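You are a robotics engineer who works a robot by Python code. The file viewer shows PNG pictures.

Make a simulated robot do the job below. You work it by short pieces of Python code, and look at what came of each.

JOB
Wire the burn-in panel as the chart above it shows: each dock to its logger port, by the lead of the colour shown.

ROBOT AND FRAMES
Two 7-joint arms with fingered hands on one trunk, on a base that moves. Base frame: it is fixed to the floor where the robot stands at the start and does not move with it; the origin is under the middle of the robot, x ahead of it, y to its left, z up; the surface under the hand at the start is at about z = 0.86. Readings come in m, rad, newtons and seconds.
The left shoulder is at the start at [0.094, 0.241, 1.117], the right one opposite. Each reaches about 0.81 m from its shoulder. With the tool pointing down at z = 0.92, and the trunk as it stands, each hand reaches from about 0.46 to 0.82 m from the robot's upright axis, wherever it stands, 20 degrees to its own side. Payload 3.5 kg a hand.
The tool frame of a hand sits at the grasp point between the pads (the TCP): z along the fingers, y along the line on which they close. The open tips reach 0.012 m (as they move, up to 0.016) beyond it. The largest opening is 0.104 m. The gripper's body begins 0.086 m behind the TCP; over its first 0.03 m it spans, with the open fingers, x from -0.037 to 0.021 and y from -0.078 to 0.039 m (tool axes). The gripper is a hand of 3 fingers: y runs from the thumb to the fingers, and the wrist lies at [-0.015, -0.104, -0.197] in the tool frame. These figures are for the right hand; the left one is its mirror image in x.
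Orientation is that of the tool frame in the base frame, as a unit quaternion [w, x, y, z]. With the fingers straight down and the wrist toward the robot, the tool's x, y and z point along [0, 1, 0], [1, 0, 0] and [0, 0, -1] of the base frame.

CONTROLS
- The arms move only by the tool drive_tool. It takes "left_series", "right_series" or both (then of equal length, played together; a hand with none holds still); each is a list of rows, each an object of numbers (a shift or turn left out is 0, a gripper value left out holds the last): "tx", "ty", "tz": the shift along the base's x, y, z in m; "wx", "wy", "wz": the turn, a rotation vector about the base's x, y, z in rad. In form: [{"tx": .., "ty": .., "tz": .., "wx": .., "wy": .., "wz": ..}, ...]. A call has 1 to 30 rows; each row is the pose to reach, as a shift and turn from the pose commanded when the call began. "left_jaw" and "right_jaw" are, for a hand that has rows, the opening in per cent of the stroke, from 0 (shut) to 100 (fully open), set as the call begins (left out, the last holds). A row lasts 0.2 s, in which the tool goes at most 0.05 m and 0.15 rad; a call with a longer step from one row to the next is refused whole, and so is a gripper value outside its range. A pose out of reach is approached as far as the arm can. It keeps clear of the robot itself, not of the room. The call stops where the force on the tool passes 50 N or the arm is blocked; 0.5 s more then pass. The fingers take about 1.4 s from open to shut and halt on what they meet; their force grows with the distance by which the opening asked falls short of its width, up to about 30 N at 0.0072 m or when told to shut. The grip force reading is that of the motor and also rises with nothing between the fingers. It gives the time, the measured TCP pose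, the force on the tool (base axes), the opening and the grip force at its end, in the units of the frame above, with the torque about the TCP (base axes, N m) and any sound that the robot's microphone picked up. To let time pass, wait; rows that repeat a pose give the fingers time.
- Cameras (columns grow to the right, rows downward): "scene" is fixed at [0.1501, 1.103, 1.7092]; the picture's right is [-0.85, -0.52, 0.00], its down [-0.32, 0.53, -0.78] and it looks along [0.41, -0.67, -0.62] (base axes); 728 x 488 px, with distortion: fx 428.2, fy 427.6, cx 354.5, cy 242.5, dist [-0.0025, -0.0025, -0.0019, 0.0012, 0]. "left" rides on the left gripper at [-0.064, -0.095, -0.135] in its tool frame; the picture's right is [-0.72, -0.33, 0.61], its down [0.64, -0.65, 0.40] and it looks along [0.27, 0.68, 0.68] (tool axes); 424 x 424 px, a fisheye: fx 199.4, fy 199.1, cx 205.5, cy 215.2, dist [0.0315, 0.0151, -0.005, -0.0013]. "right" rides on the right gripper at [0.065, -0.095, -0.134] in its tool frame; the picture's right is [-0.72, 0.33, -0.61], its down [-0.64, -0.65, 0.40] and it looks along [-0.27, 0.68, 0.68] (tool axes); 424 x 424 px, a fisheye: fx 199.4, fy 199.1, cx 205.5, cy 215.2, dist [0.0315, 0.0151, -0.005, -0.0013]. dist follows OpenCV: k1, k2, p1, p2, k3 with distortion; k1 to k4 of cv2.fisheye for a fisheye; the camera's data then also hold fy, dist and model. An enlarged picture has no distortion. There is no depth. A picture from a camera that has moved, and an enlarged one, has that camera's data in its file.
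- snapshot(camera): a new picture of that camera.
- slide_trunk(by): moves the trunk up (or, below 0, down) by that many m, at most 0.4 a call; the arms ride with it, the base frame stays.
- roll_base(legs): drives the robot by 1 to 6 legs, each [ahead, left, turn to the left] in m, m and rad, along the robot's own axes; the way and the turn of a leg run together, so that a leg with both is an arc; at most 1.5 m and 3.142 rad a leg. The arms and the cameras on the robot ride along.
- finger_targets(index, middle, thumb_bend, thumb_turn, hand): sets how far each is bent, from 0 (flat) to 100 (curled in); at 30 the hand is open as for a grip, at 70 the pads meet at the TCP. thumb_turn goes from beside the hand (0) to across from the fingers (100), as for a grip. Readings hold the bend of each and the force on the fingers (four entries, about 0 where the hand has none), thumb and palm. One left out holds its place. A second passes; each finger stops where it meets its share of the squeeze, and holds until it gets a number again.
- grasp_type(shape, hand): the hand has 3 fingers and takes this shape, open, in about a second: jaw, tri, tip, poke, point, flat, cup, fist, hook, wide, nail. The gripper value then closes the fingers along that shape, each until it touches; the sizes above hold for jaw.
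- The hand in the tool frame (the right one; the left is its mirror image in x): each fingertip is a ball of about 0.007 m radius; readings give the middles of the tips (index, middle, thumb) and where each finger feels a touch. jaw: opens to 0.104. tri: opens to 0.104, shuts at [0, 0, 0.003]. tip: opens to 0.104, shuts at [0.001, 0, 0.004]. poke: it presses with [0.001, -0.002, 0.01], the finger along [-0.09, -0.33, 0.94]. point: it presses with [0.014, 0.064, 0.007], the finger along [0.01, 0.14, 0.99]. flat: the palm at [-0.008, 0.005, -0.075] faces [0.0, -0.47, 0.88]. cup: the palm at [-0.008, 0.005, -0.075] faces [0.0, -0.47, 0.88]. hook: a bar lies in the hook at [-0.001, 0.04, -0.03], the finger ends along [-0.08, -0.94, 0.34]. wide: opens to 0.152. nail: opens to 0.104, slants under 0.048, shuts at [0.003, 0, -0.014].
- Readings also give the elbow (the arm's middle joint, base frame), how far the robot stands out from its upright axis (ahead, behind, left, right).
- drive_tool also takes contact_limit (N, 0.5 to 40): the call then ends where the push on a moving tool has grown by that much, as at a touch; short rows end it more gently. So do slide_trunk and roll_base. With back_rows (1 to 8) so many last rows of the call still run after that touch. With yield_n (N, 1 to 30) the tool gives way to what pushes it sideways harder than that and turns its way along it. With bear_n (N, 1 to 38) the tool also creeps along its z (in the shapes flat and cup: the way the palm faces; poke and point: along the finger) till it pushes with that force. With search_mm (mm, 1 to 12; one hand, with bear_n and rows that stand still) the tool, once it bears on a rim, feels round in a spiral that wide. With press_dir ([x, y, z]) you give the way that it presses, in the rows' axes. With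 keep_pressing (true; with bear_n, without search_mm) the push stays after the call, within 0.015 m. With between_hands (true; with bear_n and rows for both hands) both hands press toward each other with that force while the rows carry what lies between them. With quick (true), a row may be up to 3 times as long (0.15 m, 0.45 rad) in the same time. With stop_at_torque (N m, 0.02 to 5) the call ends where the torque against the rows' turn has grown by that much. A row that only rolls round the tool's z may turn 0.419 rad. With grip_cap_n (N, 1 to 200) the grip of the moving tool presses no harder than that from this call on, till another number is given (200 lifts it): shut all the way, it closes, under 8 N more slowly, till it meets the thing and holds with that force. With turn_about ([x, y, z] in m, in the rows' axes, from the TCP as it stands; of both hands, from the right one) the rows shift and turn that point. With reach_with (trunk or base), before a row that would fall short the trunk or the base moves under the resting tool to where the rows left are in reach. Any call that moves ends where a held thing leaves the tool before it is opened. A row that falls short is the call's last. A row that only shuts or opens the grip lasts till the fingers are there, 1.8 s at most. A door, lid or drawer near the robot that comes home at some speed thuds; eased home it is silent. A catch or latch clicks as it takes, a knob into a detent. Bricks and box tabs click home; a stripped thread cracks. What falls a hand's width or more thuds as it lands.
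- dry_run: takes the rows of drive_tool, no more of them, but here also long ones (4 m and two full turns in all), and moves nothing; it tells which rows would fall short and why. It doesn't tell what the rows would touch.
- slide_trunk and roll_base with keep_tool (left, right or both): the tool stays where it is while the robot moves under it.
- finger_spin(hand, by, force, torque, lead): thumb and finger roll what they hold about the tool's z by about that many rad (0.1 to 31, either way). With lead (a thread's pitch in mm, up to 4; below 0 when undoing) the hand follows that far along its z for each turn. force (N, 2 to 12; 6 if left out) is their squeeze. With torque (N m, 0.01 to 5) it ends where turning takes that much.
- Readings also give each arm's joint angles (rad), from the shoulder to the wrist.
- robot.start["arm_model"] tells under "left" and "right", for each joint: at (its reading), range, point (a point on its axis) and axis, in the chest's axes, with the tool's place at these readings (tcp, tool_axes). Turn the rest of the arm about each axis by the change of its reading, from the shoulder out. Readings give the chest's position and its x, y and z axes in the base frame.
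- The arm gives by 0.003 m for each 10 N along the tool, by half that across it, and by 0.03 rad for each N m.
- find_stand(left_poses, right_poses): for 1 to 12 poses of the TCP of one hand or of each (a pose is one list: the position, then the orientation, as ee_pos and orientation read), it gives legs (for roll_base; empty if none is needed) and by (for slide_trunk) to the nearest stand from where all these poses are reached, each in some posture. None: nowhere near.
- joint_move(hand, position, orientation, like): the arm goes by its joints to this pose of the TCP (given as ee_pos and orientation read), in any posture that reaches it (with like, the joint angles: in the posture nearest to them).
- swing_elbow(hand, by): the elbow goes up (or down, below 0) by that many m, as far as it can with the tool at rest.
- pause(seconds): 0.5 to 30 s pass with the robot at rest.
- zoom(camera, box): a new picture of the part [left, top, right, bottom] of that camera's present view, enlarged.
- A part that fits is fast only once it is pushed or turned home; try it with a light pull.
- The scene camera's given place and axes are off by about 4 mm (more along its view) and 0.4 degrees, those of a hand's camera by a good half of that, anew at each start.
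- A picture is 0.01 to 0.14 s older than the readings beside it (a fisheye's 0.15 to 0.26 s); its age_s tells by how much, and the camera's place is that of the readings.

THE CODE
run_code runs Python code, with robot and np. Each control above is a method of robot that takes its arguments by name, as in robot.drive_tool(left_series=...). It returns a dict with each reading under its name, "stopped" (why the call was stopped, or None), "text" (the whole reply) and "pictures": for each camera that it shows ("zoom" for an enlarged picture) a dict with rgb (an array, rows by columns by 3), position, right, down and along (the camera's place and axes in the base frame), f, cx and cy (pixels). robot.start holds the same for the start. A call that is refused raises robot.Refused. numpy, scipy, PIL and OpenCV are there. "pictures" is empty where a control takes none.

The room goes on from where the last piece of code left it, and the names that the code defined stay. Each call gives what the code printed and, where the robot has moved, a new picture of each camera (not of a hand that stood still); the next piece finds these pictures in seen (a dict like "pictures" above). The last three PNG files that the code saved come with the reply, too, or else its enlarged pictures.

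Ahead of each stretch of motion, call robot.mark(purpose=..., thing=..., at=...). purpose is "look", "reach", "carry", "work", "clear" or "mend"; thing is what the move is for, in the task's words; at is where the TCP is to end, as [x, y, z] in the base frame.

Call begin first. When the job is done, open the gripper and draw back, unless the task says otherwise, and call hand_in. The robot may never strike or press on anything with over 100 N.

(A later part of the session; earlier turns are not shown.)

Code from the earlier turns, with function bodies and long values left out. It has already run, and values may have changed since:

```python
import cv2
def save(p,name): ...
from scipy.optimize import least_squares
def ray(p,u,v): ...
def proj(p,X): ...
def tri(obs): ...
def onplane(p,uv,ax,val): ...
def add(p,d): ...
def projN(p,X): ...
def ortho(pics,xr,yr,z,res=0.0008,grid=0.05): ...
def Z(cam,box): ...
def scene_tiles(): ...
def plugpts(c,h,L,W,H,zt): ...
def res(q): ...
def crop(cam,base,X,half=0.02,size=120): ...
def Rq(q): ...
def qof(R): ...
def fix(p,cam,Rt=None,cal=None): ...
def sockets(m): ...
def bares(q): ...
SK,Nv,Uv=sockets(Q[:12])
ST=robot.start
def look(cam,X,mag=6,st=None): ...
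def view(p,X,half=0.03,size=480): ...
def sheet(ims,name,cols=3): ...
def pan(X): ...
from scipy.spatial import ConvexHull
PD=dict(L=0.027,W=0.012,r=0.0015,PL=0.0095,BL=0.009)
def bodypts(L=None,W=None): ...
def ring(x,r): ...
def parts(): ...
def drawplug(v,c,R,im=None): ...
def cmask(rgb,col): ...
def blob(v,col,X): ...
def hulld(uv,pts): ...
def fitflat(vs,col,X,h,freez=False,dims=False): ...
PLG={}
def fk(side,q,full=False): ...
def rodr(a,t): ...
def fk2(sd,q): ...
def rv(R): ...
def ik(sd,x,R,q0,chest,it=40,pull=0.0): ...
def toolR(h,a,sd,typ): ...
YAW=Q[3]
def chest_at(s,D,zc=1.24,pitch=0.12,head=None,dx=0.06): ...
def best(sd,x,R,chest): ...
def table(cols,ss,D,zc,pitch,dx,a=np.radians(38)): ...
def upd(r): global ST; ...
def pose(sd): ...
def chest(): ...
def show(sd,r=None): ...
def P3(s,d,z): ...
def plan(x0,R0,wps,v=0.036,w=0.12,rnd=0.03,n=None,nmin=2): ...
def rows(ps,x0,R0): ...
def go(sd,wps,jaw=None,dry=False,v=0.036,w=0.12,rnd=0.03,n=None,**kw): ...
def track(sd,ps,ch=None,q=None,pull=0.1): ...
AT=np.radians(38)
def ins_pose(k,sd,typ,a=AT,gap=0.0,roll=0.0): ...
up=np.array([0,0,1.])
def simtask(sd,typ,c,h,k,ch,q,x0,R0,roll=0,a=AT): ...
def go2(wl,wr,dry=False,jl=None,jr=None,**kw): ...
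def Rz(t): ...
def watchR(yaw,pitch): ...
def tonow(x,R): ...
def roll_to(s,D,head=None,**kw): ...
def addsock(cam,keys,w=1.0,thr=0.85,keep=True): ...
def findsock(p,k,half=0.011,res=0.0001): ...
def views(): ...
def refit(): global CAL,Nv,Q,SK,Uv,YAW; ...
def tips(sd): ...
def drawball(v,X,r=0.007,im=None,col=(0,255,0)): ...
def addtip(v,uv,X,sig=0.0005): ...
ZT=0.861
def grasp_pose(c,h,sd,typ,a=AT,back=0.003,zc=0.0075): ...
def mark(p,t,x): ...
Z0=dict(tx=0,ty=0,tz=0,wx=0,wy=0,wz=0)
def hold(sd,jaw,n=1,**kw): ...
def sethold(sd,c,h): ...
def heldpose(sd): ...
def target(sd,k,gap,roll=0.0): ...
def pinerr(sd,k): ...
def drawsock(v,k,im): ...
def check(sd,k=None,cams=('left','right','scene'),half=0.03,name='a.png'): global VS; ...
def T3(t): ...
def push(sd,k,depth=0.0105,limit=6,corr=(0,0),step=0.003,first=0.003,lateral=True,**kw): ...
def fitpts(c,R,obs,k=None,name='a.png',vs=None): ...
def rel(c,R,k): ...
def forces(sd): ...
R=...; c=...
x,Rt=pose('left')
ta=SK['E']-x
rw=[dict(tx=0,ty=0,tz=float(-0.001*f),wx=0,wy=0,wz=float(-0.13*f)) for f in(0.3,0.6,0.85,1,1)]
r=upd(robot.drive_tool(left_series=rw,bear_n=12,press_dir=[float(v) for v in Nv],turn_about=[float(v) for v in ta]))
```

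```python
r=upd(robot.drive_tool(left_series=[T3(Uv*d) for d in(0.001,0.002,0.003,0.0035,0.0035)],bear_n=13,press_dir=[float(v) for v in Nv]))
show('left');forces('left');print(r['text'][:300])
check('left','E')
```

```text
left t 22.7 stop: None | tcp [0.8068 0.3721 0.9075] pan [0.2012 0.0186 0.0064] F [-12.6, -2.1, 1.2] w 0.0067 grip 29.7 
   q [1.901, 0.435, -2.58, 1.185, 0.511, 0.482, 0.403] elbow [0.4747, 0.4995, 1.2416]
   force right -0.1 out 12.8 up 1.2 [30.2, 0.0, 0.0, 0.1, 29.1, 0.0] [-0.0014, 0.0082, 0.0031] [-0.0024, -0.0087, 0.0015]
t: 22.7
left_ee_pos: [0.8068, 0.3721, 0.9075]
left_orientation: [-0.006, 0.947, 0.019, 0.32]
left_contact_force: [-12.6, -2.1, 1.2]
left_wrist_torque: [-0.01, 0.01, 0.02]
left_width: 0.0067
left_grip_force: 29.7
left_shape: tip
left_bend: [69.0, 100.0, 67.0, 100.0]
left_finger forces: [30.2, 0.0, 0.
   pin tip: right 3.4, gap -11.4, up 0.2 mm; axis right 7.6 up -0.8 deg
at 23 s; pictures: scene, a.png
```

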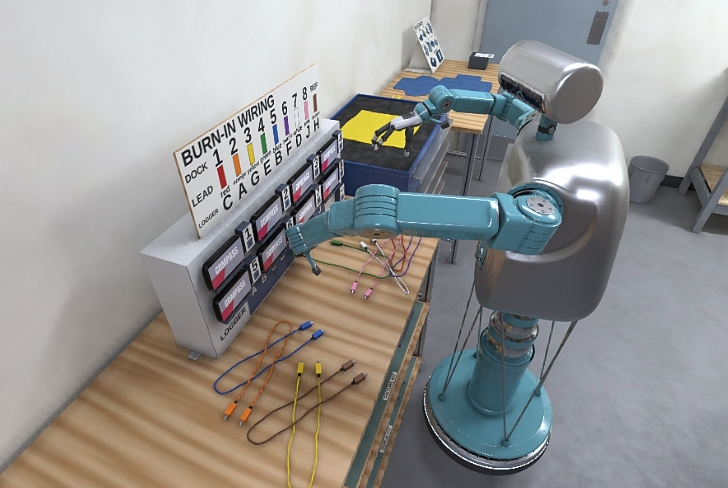

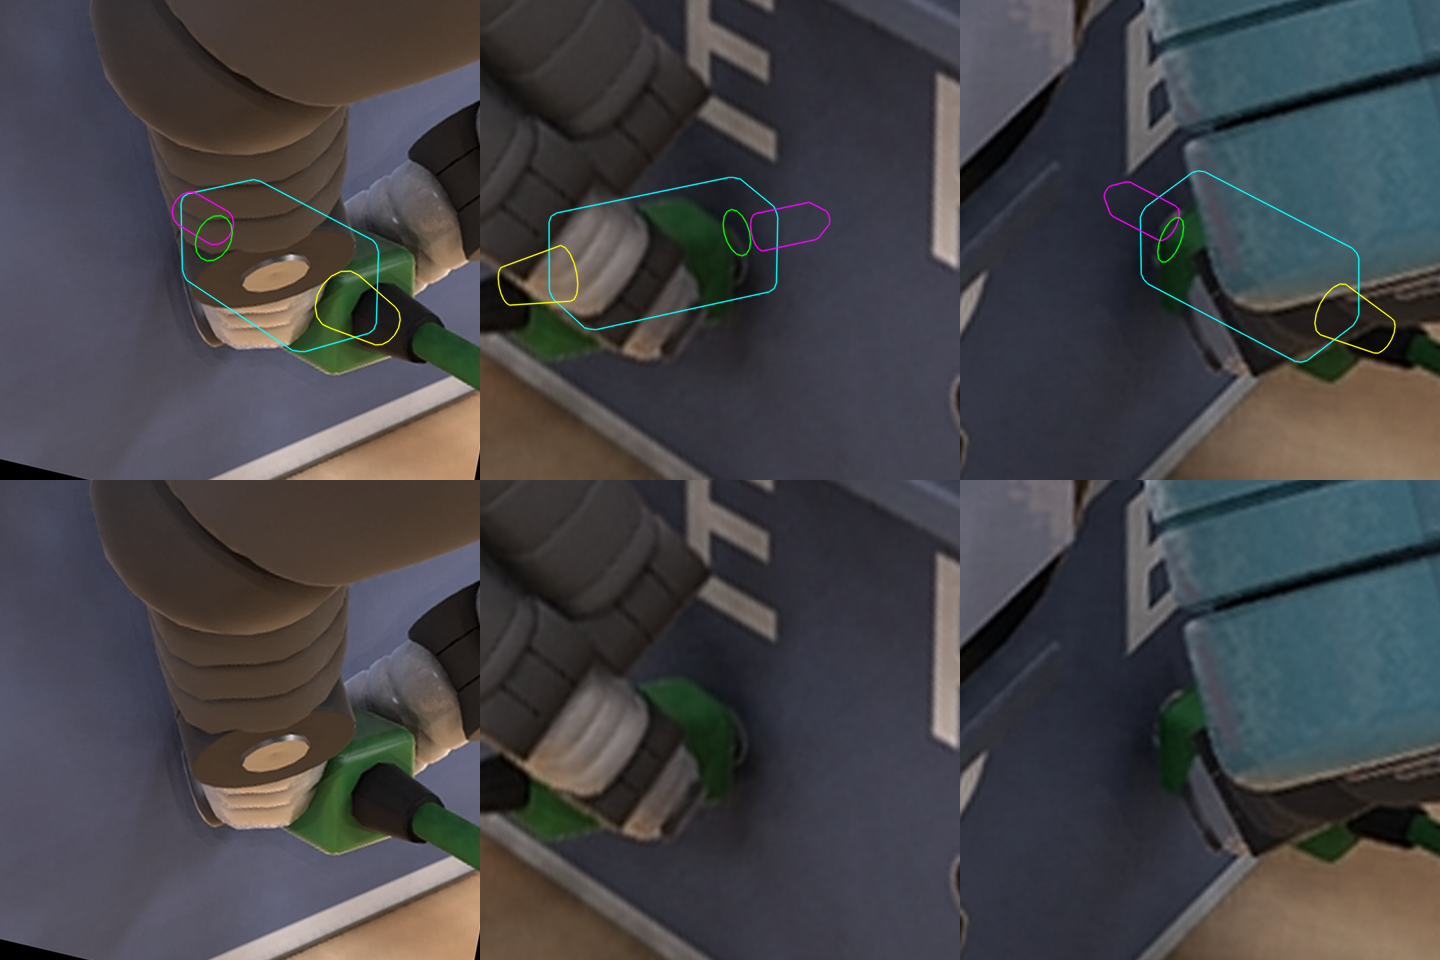

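```python
r=upd(robot.drive_tool(left_series=[T3(-Uv*d) for d in(0.0004,0.0008,0.0008,0.0008,0.0008)],bear_n=20,press_dir=[float(v) for v in Nv]))
show('left');forces('left');print(r['text'][:300])
check('left','E')
```

```text
left t 24.3 stop: None | tcp [0.8107 0.3721 0.9066] pan [0.2019 0.0148 0.0055] F [-15.2, -4.6, 1.0] w 0.0071 grip 30.2 
   q [1.888, 0.421, -2.58, 1.15, 0.504, 0.504, 0.421] elbow [0.4757, 0.4963, 1.237]
   ! heard: snap
   force right 1.9 out 15.8 up 1.0 [30.4, 0.2, 0.0, 0.0, 27.9, 0.1] [-0.001, 0.0086, 0.0031] [-0.004, -0.0088, 0.0017]
t: 24.3
left_ee_pos: [0.8107, 0.3721, 0.9066]
left_orientation: [-0.005, 0.947, 0.017, 0.32]
left_contact_force: [-15.2, -4.6, 1.0]
left_mean force: [-16.38, -4.17, 0.52]
left_wrist_torque: [0.02, 0.06, -0.04]
left_width: 0.0071
left_grip_force: 30.2
left_shape: tip
left_bend: [69.0, 100.0, 67.0, 10
   pin tip: right 4.3, gap -15.2, up -0.7 mm; axis right 7.9 up -0.8 deg
at 25 s; pictures: scene, left, a.png
```

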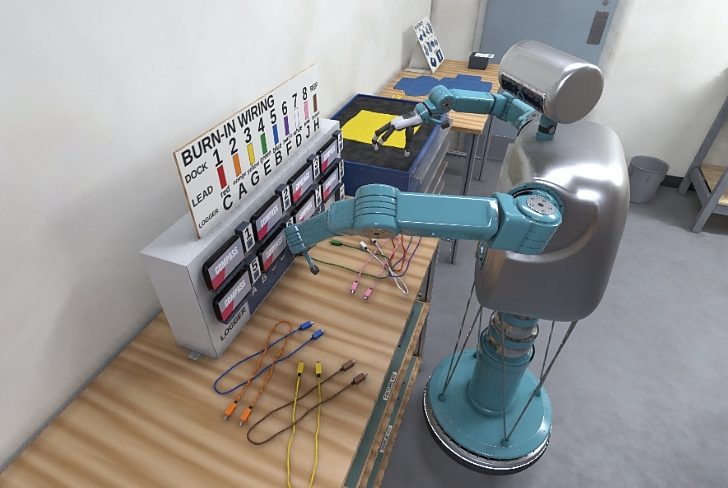

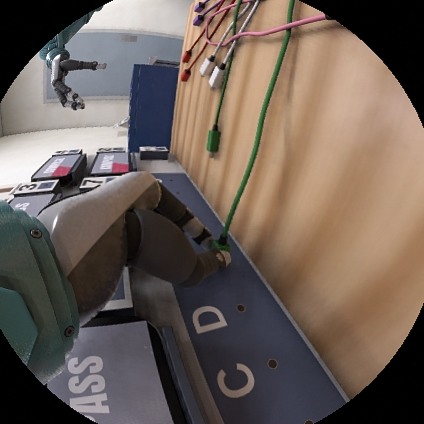

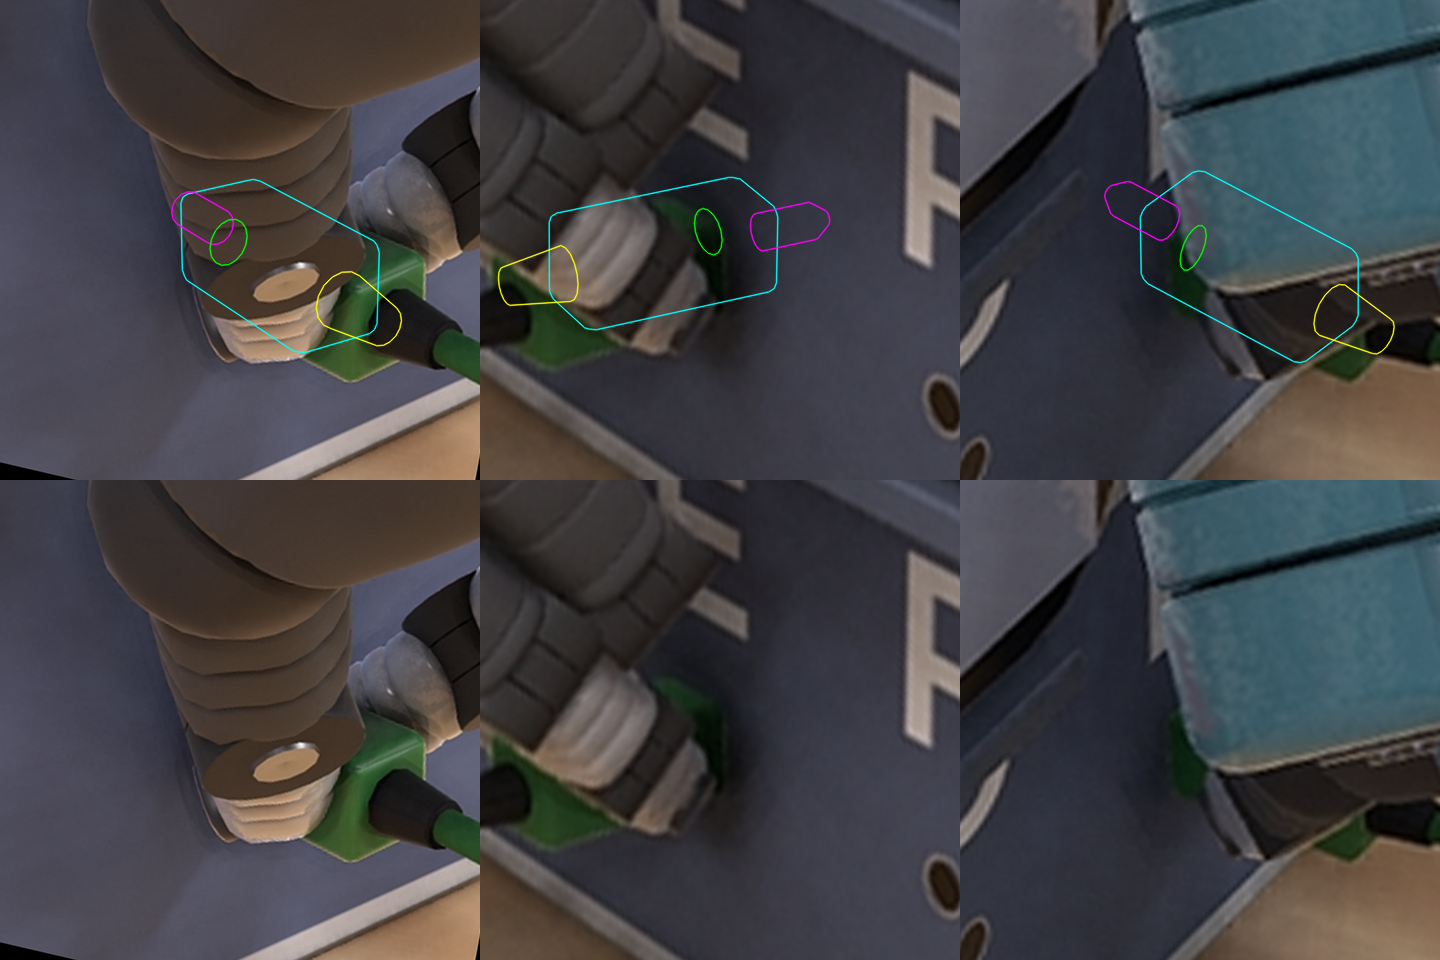

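```python
def tug(sd,n=5,f=3,shift=np.zeros(3)):
    r=upd(robot.drive_tool(**{sd+'_series':[T3(shift*min(1,(i+1)/2)) for i in range(n)]},bear_n=f,press_dir=[float(v) for v in -Nv]))
    show(sd);forces(sd);print('   mean',ST.get(sd+'_mean force'));return r
def seated(k,cams=('left','right','scene'),name='a.png',half=0.03):
    global VS
    c=SK[k]-Nv*PD['L']/2;VS=[view(look(cm,c),c,half,480) for cm in cams]
    sheet([drawplug(v,c,Rz(YAW)) for v in VS],name,len(cams))
tug('left',shift=Uv*0.002);pinerr('left','E');seated('E')
```

```text
left t 26.1 stop: None | tcp [0.8074 0.3731 0.9066] pan [0.2003 0.0178 0.0055] F [4.1, 0.1, -1.6] w 0.0064 grip 30.4 
   q [1.901, 0.449, -2.562, 1.206, 0.501, 0.454, 0.394] elbow [0.4748, 0.5027, 1.2393]
   force right 0.6 out -4.1 up -1.6 [28.0, 0.0, 0.1, 0.0, 27.5, 0.1] [-0.0012, 0.009, 0.004] [-0.0009, -0.0075, 0.0011]
   mean [4.83, -0.51, -1.96]
   pin tip: right 2.4, gap -12.2, up -0.3 mm; axis right 7.4 up -0.1 deg
at 26 s; pictures: scene, left, a.png
```

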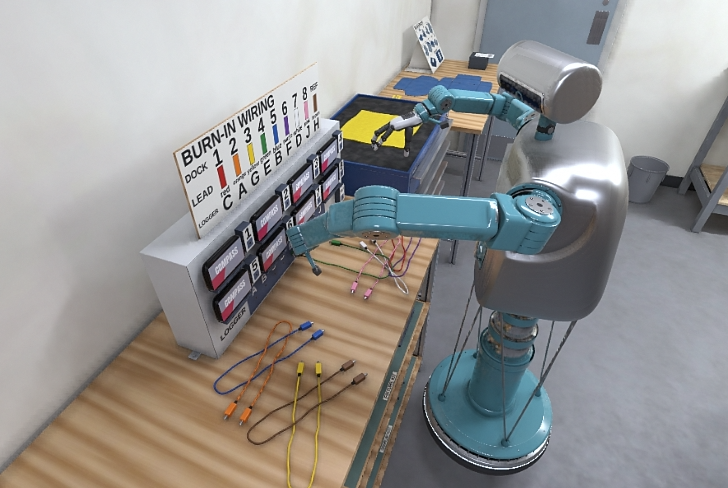

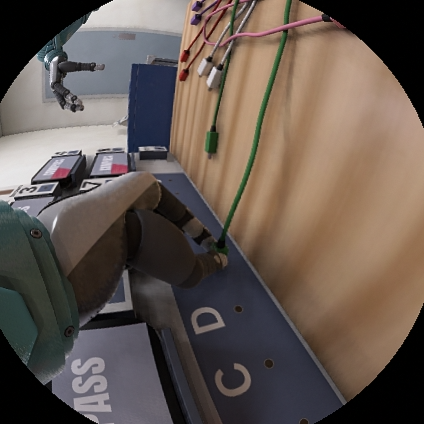

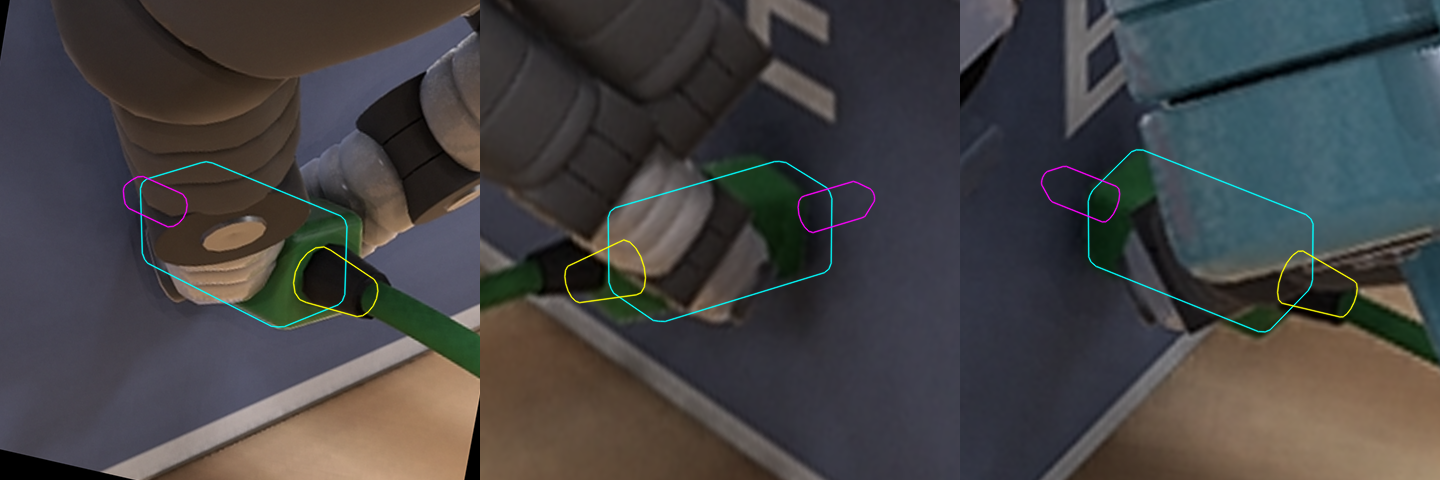

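```python
def locate(name,cams,X=None,h=None,freez=False,name_png='b.png',half=0.035):
    X0,h0=PLG[name];X=X0 if X is None else np.array([X[0],X[1],ZT+0.006]);h=h0 if h is None else h
    vs=[view(look(c,X),X,half,360) for c in cams];ims=[];out=None
    for v,cm in zip(vs,cams):
        try:
            o=fitflat([v],name[:-1],X,h);print('  ',name,cm,o[0],'%.1f deg, rms %.2f'%(np.degrees(o[1]),o[2]));ims+=o[4]
            if out is None: out=(o[0],o[1])
        except Exception as e: print('  ',name,cm,'no fit');ims.append(v['rgb'])
    sheet(ims,name_png,4)
    if out is not None: PLG[name]=out
    return vs
locate('white1',('left','right','scene'))
xg,Rg=grasp_pose(*PLG['white1'],'left','N',back=0.0045);x,R=pose('left')
W=[(x-R[:,2]*0.035,R),(xg+up*0.075,Rg),(xg+up*0.03,Rg)]
go('left',W,dry=True)
```

```text
white1 left [0.681  0.1749 0.867 ] -28.0 deg, rms 3.43
   white1 right [0.6776 0.2047 0.867 ] -27.4 deg, rms 0.26
   white1 scene [0.6823 0.2003 0.867 ] -29.4 deg, rms 2.32
11 rows: every row is in reach
left fingertips at the last pose, as now bent (base frame): [[0.671, 0.168, 0.897], [0.649, 0.192, 0.951], [0.678, 0.184, 0.899]]
at 26 s; pictures: scene, b.png
```

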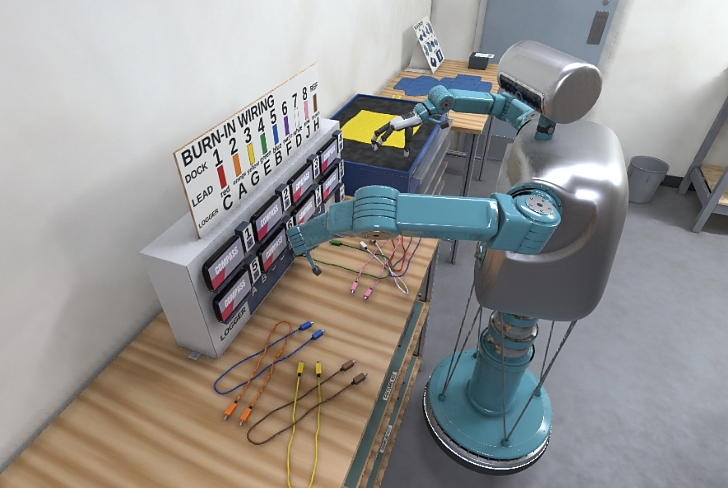

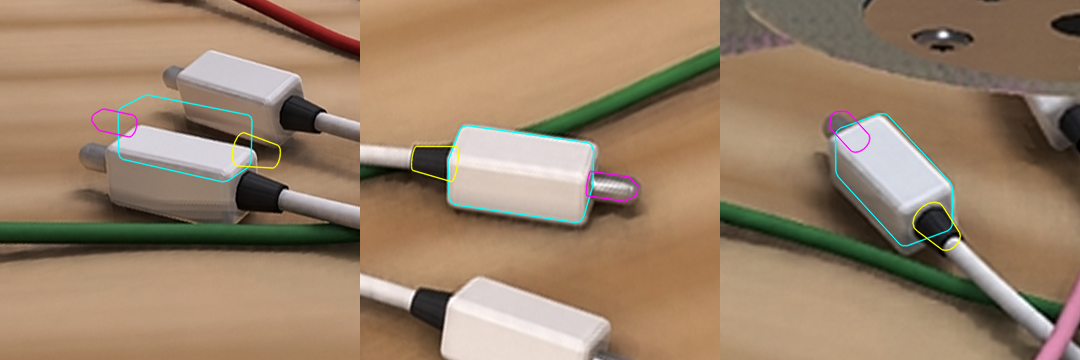

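```python
def grads(v):
    if 'G' not in v:
        lab=cv2.cvtColor(v['rgb'].astype(np.float32)/255,cv2.COLOR_RGB2Lab)*np.array([0.45,1,1],np.float32)
        v['G']=lab
    return v['G']
def outline(v,c,R,n=70):
    "points and outward normals of the body's outline that are not behind pin or boot"
    Ps=[projN(v,c+P@R.T) for P in PARTS];h=Ps[0][ConvexHull(Ps[0]).vertices];h=np.vstack([h,h[:1]])
    L=np.r_[0,np.cumsum(np.linalg.norm(np.diff(h,axis=0),axis=1))];t=(np.arange(n)+0.5)/n*L[-1]
    p=np.stack([np.interp(t,L,h[:,0]),np.interp(t,L,h[:,1])],1);d=np.roll(p,-1,0)-np.roll(p,1,0)
    nn=np.stack([d[:,1],-d[:,0]],1);nn/=np.linalg.norm(nn,axis=1)[:,None]
    keep=(hulld(Ps[1],p)>2)&(hulld(Ps[2],p)>2)
    return p[keep],nn[keep]
PARTS=parts()
def samp(im,p): 
    p=p.astype(np.float32);sh=p.shape[:-1];q=p.reshape(-1,2);N=len(q);m=int(np.ceil(N/1000))*1000
    q=np.vstack([q,np.zeros((m-N,2),np.float32)]).reshape(-1,1000,2)
    return cv2.remap(im,q[...,0],q[...,1],cv2.INTER_LINEAR,borderMode=cv2.BORDER_REPLICATE).reshape(m,-1)[:N].reshape(sh+(-1,))
def edgefit(v,col,X,h,span=0.006,dh=0.3,z=None):
    lab=grads(v);z=ZT+0.006 if z is None else z;X=np.array([X[0],X[1],z]);mm=v['f']/np.linalg.norm(X-v['position'])*0.001
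    im=cv2.GaussianBlur(lab,(0,0),0.25*mm);M=cv2.GaussianBlur(cmask(v['rgb'],col).astype(np.float32),(0,0),0.3*mm);best=(-1,)
    g=np.arange(-span*1000,span*1000+.1,0.5)*mm;off=np.stack(np.meshgrid(g,g),-1).reshape(-1,1,2)
    for hh in h+np.arange(-dh,dh+1e-3,0.05):
        p,n=outline(v,X,Rz(hh));e=0.55*mm
        sc=np.minimum(np.linalg.norm(samp(im,p+off+n*e)-samp(im,p+off-n*e),axis=-1),14).mean(1)
        sc=sc+4*(samp(M,p+off-n*1.2*mm)-samp(M,p+off+n*1.2*mm))[...,0].mean(1)
        i=sc.argmax()
        if sc[i]>best[0]: best=(sc[i],hh,off[i,0])
    c=onplane(v,proj(v,X)+best[2],2,z);q=np.array([c[0],c[1],best[1]])
    for it in range(3):
        p,n=outline(v,np.array([q[0],q[1],z]),Rz(q[2]));t=np.linspace(-0.9,0.9,37)*mm
        P=p[:,None]+n[:,None]*t[None,:,None];gm=np.linalg.norm(samp(im,P+n[:,None]*0.25*mm)-samp(im,P-n[:,None]*0.25*mm),axis=-1)
        j=gm.argmax(1);ok=(j>0)&(j<36)&(gm.max(1)>2);pts=P[np.arange(len(p)),j][ok]
        s=least_squares(lambda q:hulld(projN(v,np.array([q[0],q[1],z])+PARTS[0]@Rz(q[2]).T),pts)/mm,q,loss='cauchy',f_scale=0.2,x_scale=[.001,.001,.05]);q=s.x
    c=np.array([q[0],q[1],z])
    return c,q[2],np.median(np.abs(s.fun)),ok.mean(),drawplug(v,c,Rz(q[2]))
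def locate(name,cams,X=None,h=None,png='b.png',half=0.035,span=0.006,dh=0.3,store=True):
    X0,h0=PLG[name];X=X0 if X is None else np.array([X[0],X[1],ZT+0.006]);h=h0 if h is None else h
    vs=[view(look(c,X),X,half,360) for c in cams];ims=[];out=[]
    for v,cm in zip(vs,cams):
        try:
            o=edgefit(v,name[:-1],X,h,span,dh);print('  ',name,cm,o[0],'%.1f deg, err %.2f, edges %.2f'%(np.degrees(o[1]),o[2],o[3]));ims.append(o[4]);out.append((o[0],o[1]))
        except Exception as e: print('  ',name,cm,'no fit',e);ims.append(v['rgb'])
    if png: sheet(ims,png,4)
    if out and store: PLG[name]=out[0]
    return ims
PLG['white1']=(np.array([0.6805,0.2009,0.867]),-0.47)
locate('white1',('scene','left','right'));
```

```text
white1 scene [0.6823 0.2011 0.867 ] -25.9 deg, err 0.29, edges 0.88
   white1 left [0.6803 0.1942 0.867 ] -27.8 deg, err 0.04, edges 0.62
   white1 right [0.6782 0.2037 0.867 ] -27.0 deg, err 0.15, edges 0.86
at 26 s; pictures: b.png
```

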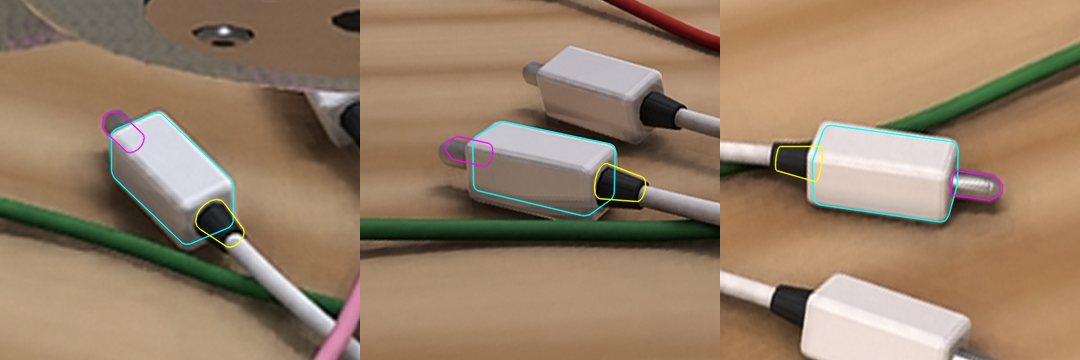

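```python
TV=[(n,view(look(c,PLG[n][0]),PLG[n][0],0.035,360)) for n,c in[('white1','scene'),('white1','right'),('green2','right'),('red1','right'),('blue2','scene'),('orange2','scene'),('green2','left')]]
for L,W,r_ in[(.027,.012,.0015),(.028,.012,.001),(.028,.0125,.0015),(.028,.013,.0015),(.028,.013,.002),(.028,.014,.002)]:
    PD.update(L=L,W=W,r=r_);PARTS=parts()
    print(L,W,r_,[round(edgefit(v,n[:-1],*PLG[n],0.012,0.15)[2],2) for n,v in TV])
```

```text
0.027 0.012 0.0015 [np.float64(0.26), np.float64(0.15), np.float64(0.24), np.float64(0.08), np.float64(0.22), np.float64(0.08), np.float64(0.28)]
0.028 0.012 0.001 [np.float64(0.2), np.float64(0.15), np.float64(0.24), np.float64(0.24), np.float64(0.18), np.float64(0.21), np.float64(0.12)]
0.028 0.0125 0.0015 [np.float64(0.09), np.float64(0.05), np.float64(0.09), np.float64(0.11), np.float64(0.09), np.float64(0.11), np.float64(0.17)]
0.028 0.013 0.0015 [np.float64(0.22), np.float64(0.2), np.float64(0.3), np.float64(0.24), np.float64(0.21), np.float64(0.2), np.float64(0.05)]
0.028 0.013 0.002 [np.float64(0.1), np.float64(0.14), np.float64(0.11), np.float64(0.05), np.float64(0.05), np.float64(0.04), np.float64(0.23)]
0.028 0.014 0.002 [np.float64(0.1), np.float64(0.16), np.float64(0.06), np.float64(0.03), np.float64(0.03), np.float64(0.04), np.float64(0.05)]
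at 26 s; pictures: 458_zoom.png, 460_zoom.png, 462_zoom.png
```

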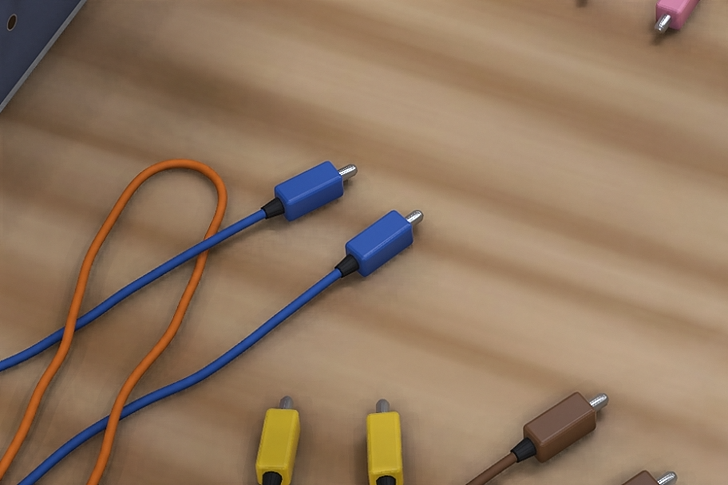

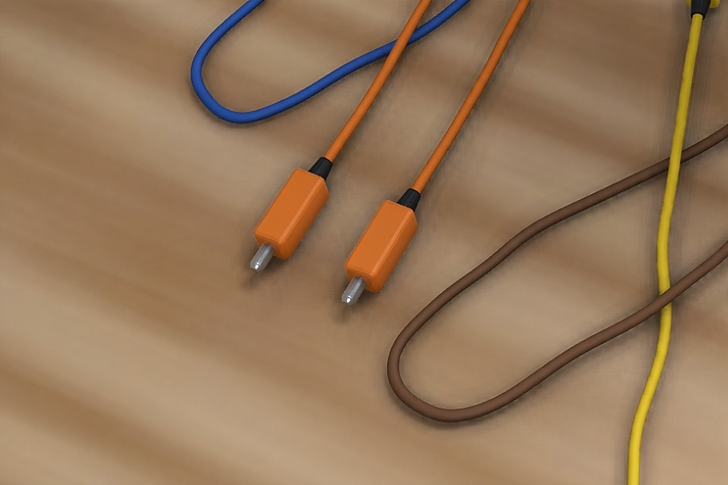

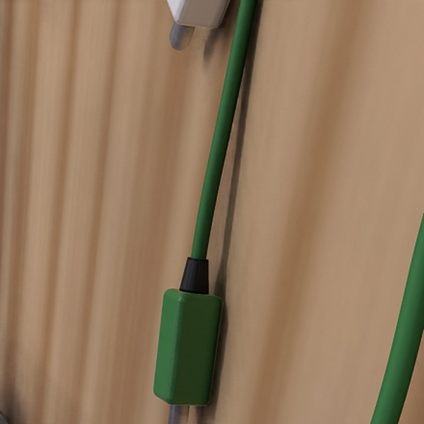

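```python
PD.update(L=.028,W=.013,r=.002,PL=0.0095,BL=0.0075);PARTS=parts();TIPL=PD['L']/2+PD['PL']
locate('white1',('scene',),png=None)
BALL={'left':np.array([0.0001,-0.001,0.0033]),'right':np.array([0.0003,-0.001,0.0033])}
def leave(sd,thing,jaw=21):
    x,R=pose(sd);mark('clear',thing,x-R[:,2]*0.03)
    r=upd(robot.drive_tool(**{sd+'_series':[Z0,T3(-R[:,2]*0.002)],sd+'_jaw':jaw}));show(sd)
def reach(sd,name,typ,via=(),a=AT,back=0.0045,jaw=21,zc=0.008,cams=None,dry=False,lift=0.06,**kw):
    xg,Rg=grasp_pose(*PLG[name],sd,typ,a,back,zc)
    W=list(via)+[(xg+up*lift,Rg),(xg+up*0.012,Rg)]
    x0,R0=pose(sd);ps=plan(x0,R0,W,rnd=0.04)
    ps=ps[:-1]+[(xg+up*0.012,Rg),(xg+up*0.004,Rg),(xg,Rg)]
    if dry: print(len(ps),robot.dry_run(**{sd+'_series':rows(ps,x0,R0)})['text']);track(sd,ps);return ps
    mark('reach','plug of the %s lead'%name[:-1],xg)
    upd(robot.drive_tool(**{sd+'_series':rows(ps,x0,R0),sd+'_jaw':jaw},**kw));show(sd)
    print('   off',(pose(sd)[0]-xg)*1000,'tips z',tips(sd)[[0,2],2],ST[sd+'_finger forces'])
    c,h=PLG[name];sheet([drawplug(v,c,Rz(h)) for v in[view(look(cm,c),c,0.03,400) for cm in(cams or(sd,'scene'))]],'a.png')
x,R=pose('left')
mark('clear','green plug in port E',x-R[:,2]*0.03)
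hold('left',21)
x,R=pose('left')
reach('left','white1','N',via=[(x-R[:,2]*0.04,R)],cams=('left','right','scene'))
seated('E',('scene','right'),'b.png')
```

```text
white1 scene [0.6819 0.2018 0.867 ] -28.1 deg, err 0.10, edges 0.93
left t 27.9 stop: None | tcp [0.8075 0.373  0.9065] pan [0.2005 0.0178 0.0054] F [0.1, -0.6, -0.5] w 0.0225 grip 0.2 
   q [1.899, 0.447, -2.562, 1.203, 0.499, 0.457, 0.396] elbow [0.4748, 0.5027, 1.2393]
   fingers [0.1, 0.1, 0.0, 0.0, 0.0, 0.0] [[0.0002, 0.0174, 0.0039], [0.0082, -0.0047, -0.0496], [-0.0013, -0.0195, 0.0035]]
left t 30.6 stop: None | tcp [0.6735 0.2044 0.8725] pan [ 0.343   0.1792 -0.0286] F [-0.3, 1.4, 4.0] w 0.0231 grip 0.1 
   q [1.806, 0.449, -2.339, 1.623, 0.058, 0.344, 0.4] elbow [0.4795, 0.5001, 1.2185]
   off [-2.0878  0.3728  0.9611] tips z [0.8696 0.8701] [0.0, 0.0, 0.0, 0.0, 0.0, 0.0]
at 31 s; pictures: scene, left, a.png, b.png
```

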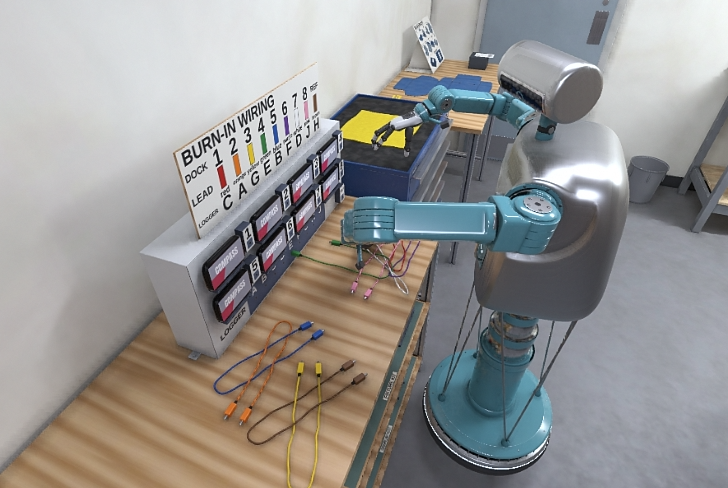

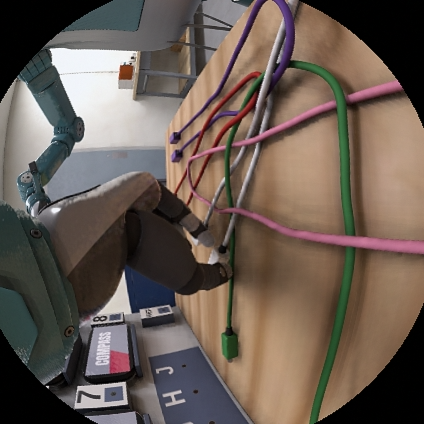

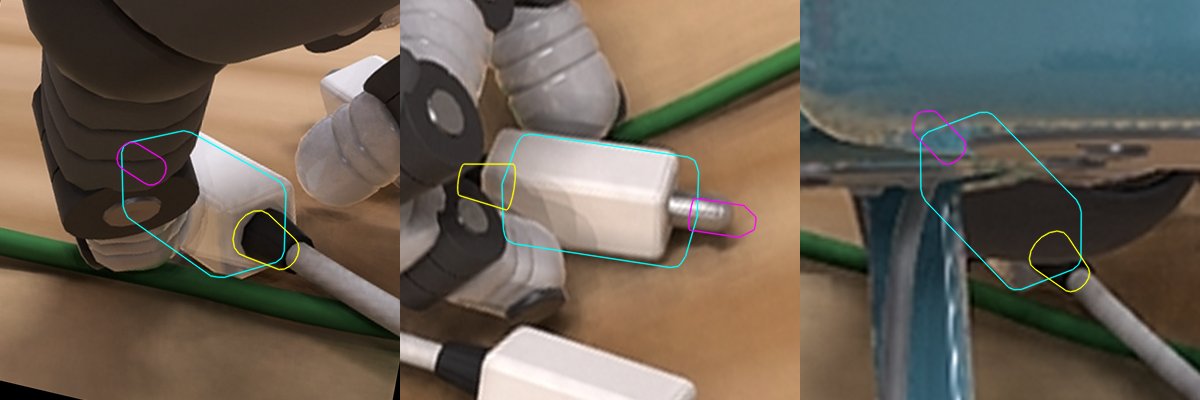

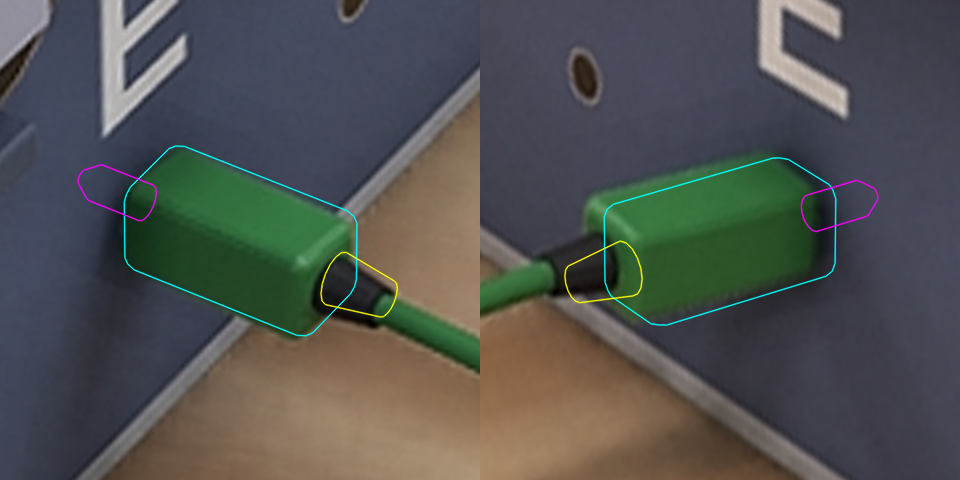

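```python
print(ST['left_wrist_torque']);r=robot.snapshot(camera='left');print(r['text'][:600]);print(r.keys())
save(Z('scene',(320,215,420,290)),'a.png')
```

```text
[0.06, -0.02, 0.04]
taken
dict_keys(['stopped', 'text', 'taken', 'pictures'])
at 31 s; pictures: a.png
```

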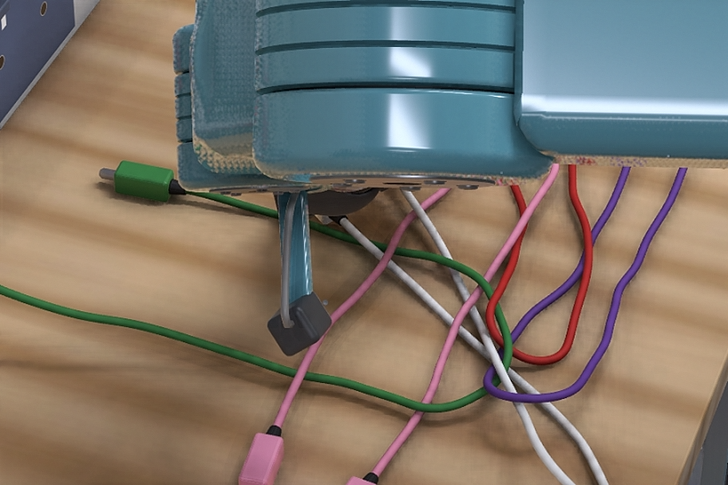

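```python
hold('left',0,grip_cap_n=30)
sethold('left',*PLG['white1'])
check('left',None,('left','right'))
```

```text
left t 32.1 stop: None | tcp [0.675  0.2028 0.8726] pan [ 0.3448  0.178  -0.0285] F [-0.2, -0.4, 1.9] w 0.0041 grip 29.5 
   q [1.801, 0.45, -2.334, 1.621, 0.058, 0.344, 0.394] elbow [0.4721, 0.4986, 1.217]
   fingers [32.2, 0.0, 0.0, 0.1, 28.9, 0.0] [[-0.0018, 0.0071, 0.0047], [0.009, -0.0029, -0.0516], [0.0093, -0.0094, 0.0011]]
held at [ 0.0017 -0.0011  0.0084]
at 33 s; pictures: scene, left, a.png
```

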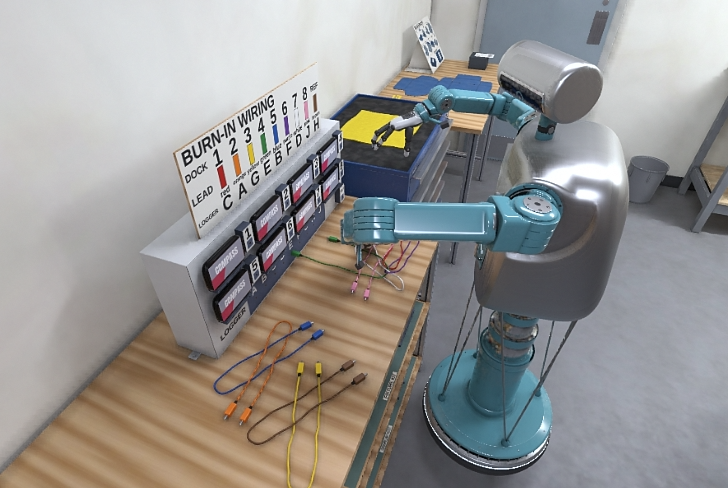

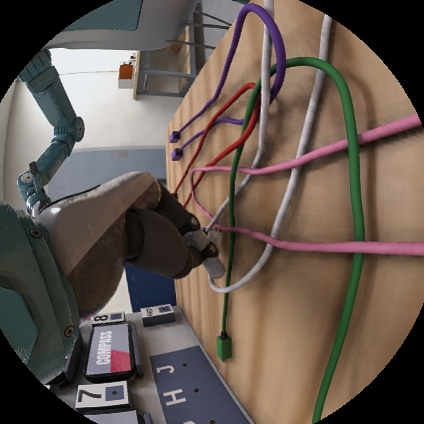

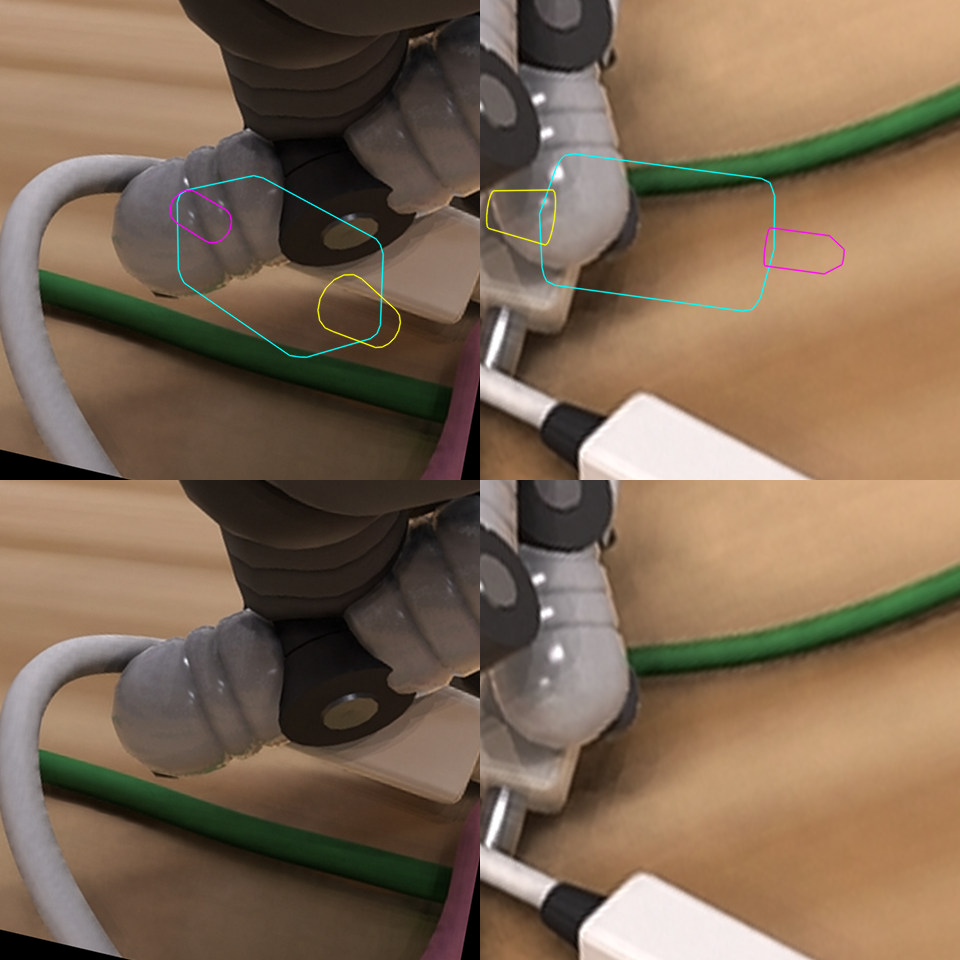

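```python
x,R=pose('left')
sheet([view(look(c,x,3),x,0.06,480) for c in('left','right','scene')],'a.png')
```

```text
at 33 s; pictures: a.png
```

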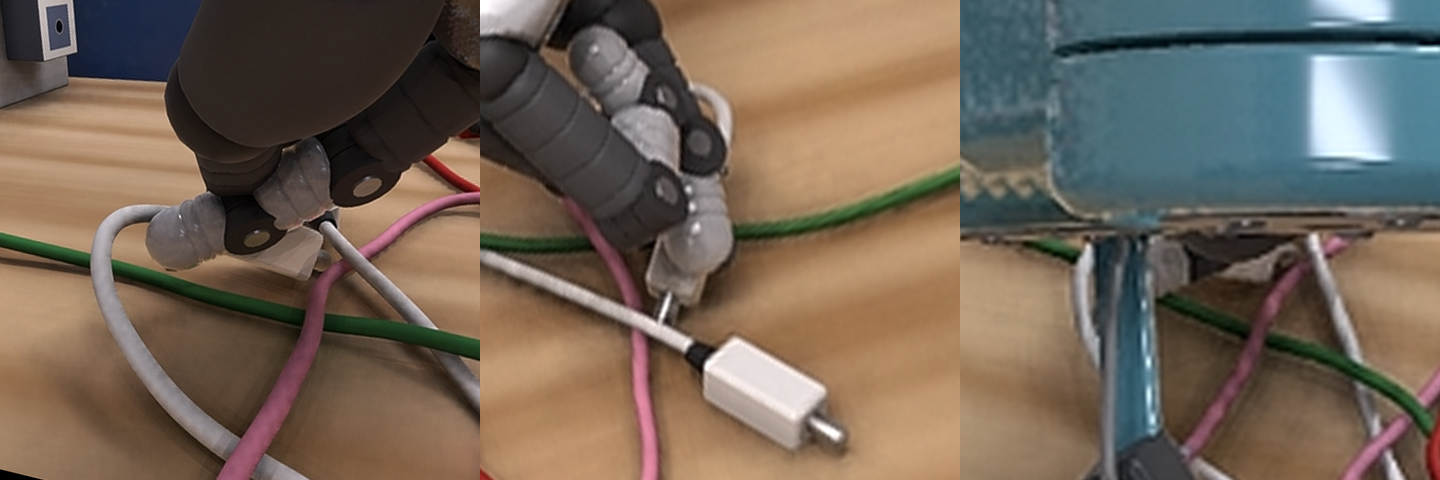

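```python
x,R=pose('left');mark('mend','white plug that spun in the pinch',x+up*0.002)
upd(robot.drive_tool(left_series=[T3(up*0.001),T3(up*0.002),T3(up*0.002),T3(up*0.002)],left_jaw=24,grip_cap_n=10));show('left');forces('left')
x,R=pose('left')
sheet([view(look(c,x,3),x,0.06,480) for c in('left','right','scene')],'a.png')
```

```text
left t 34.3 stop: None | tcp [0.6753 0.2039 0.8729] pan [ 0.3438  0.1775 -0.0282] F [0.9, -0.2, 2.6] w 0.028 grip 0.1 
   q [1.806, 0.45, -2.337, 1.623, 0.056, 0.344, 0.398] elbow [0.4762, 0.4995, 1.221]
   force right 0.4 out -0.9 up 2.6 [0.1, 0.1, 0.0, 0.0, 0.0, 0.0] [0.0, 0.0216, 0.0044] [-0.0001, -0.0253, 0.0032]
at 34 s; pictures: scene, left, a.png
```

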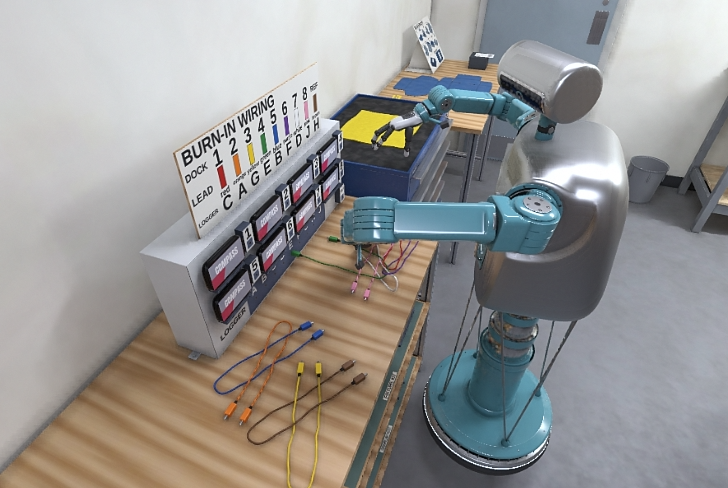

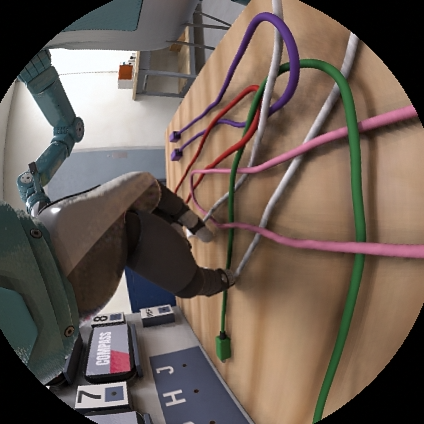

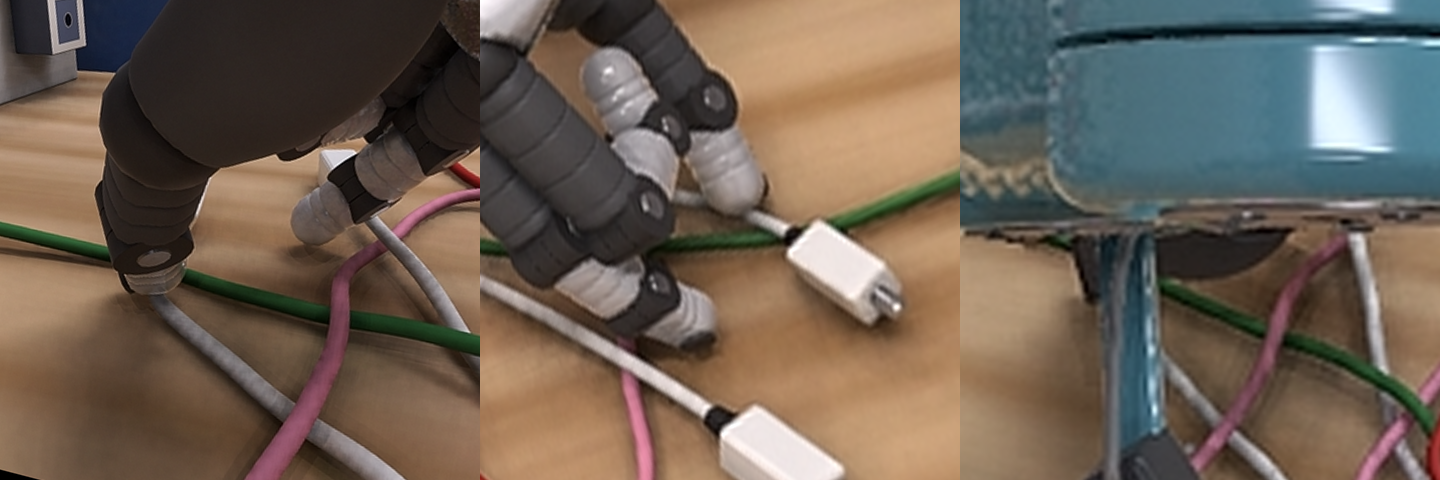

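```python
x,R=pose('left');mark('mend','white plug that spun in the pinch',x+up*0.04)
go('left',[(x+up*0.04,R)],v=0.025,jaw=21)
X=np.array([0.69,0.18,0.867])
VS=[view(look(c,X,3),X,0.08,480) for c in('left','right','scene')];sheet(VS,'a.png')
```

```text
left t 35.5 stop: None | tcp [0.6752 0.2038 0.9104] pan [0.3439 0.1777 0.0093] F [0.3, -0.6, -0.8] w 0.021 grip 0.1 
   q [1.927, 0.463, -2.363, 1.695, 0.068, 0.356, 0.463] elbow [0.4719, 0.5024, 1.252]
at 36 s; pictures: scene, left, a.png
```

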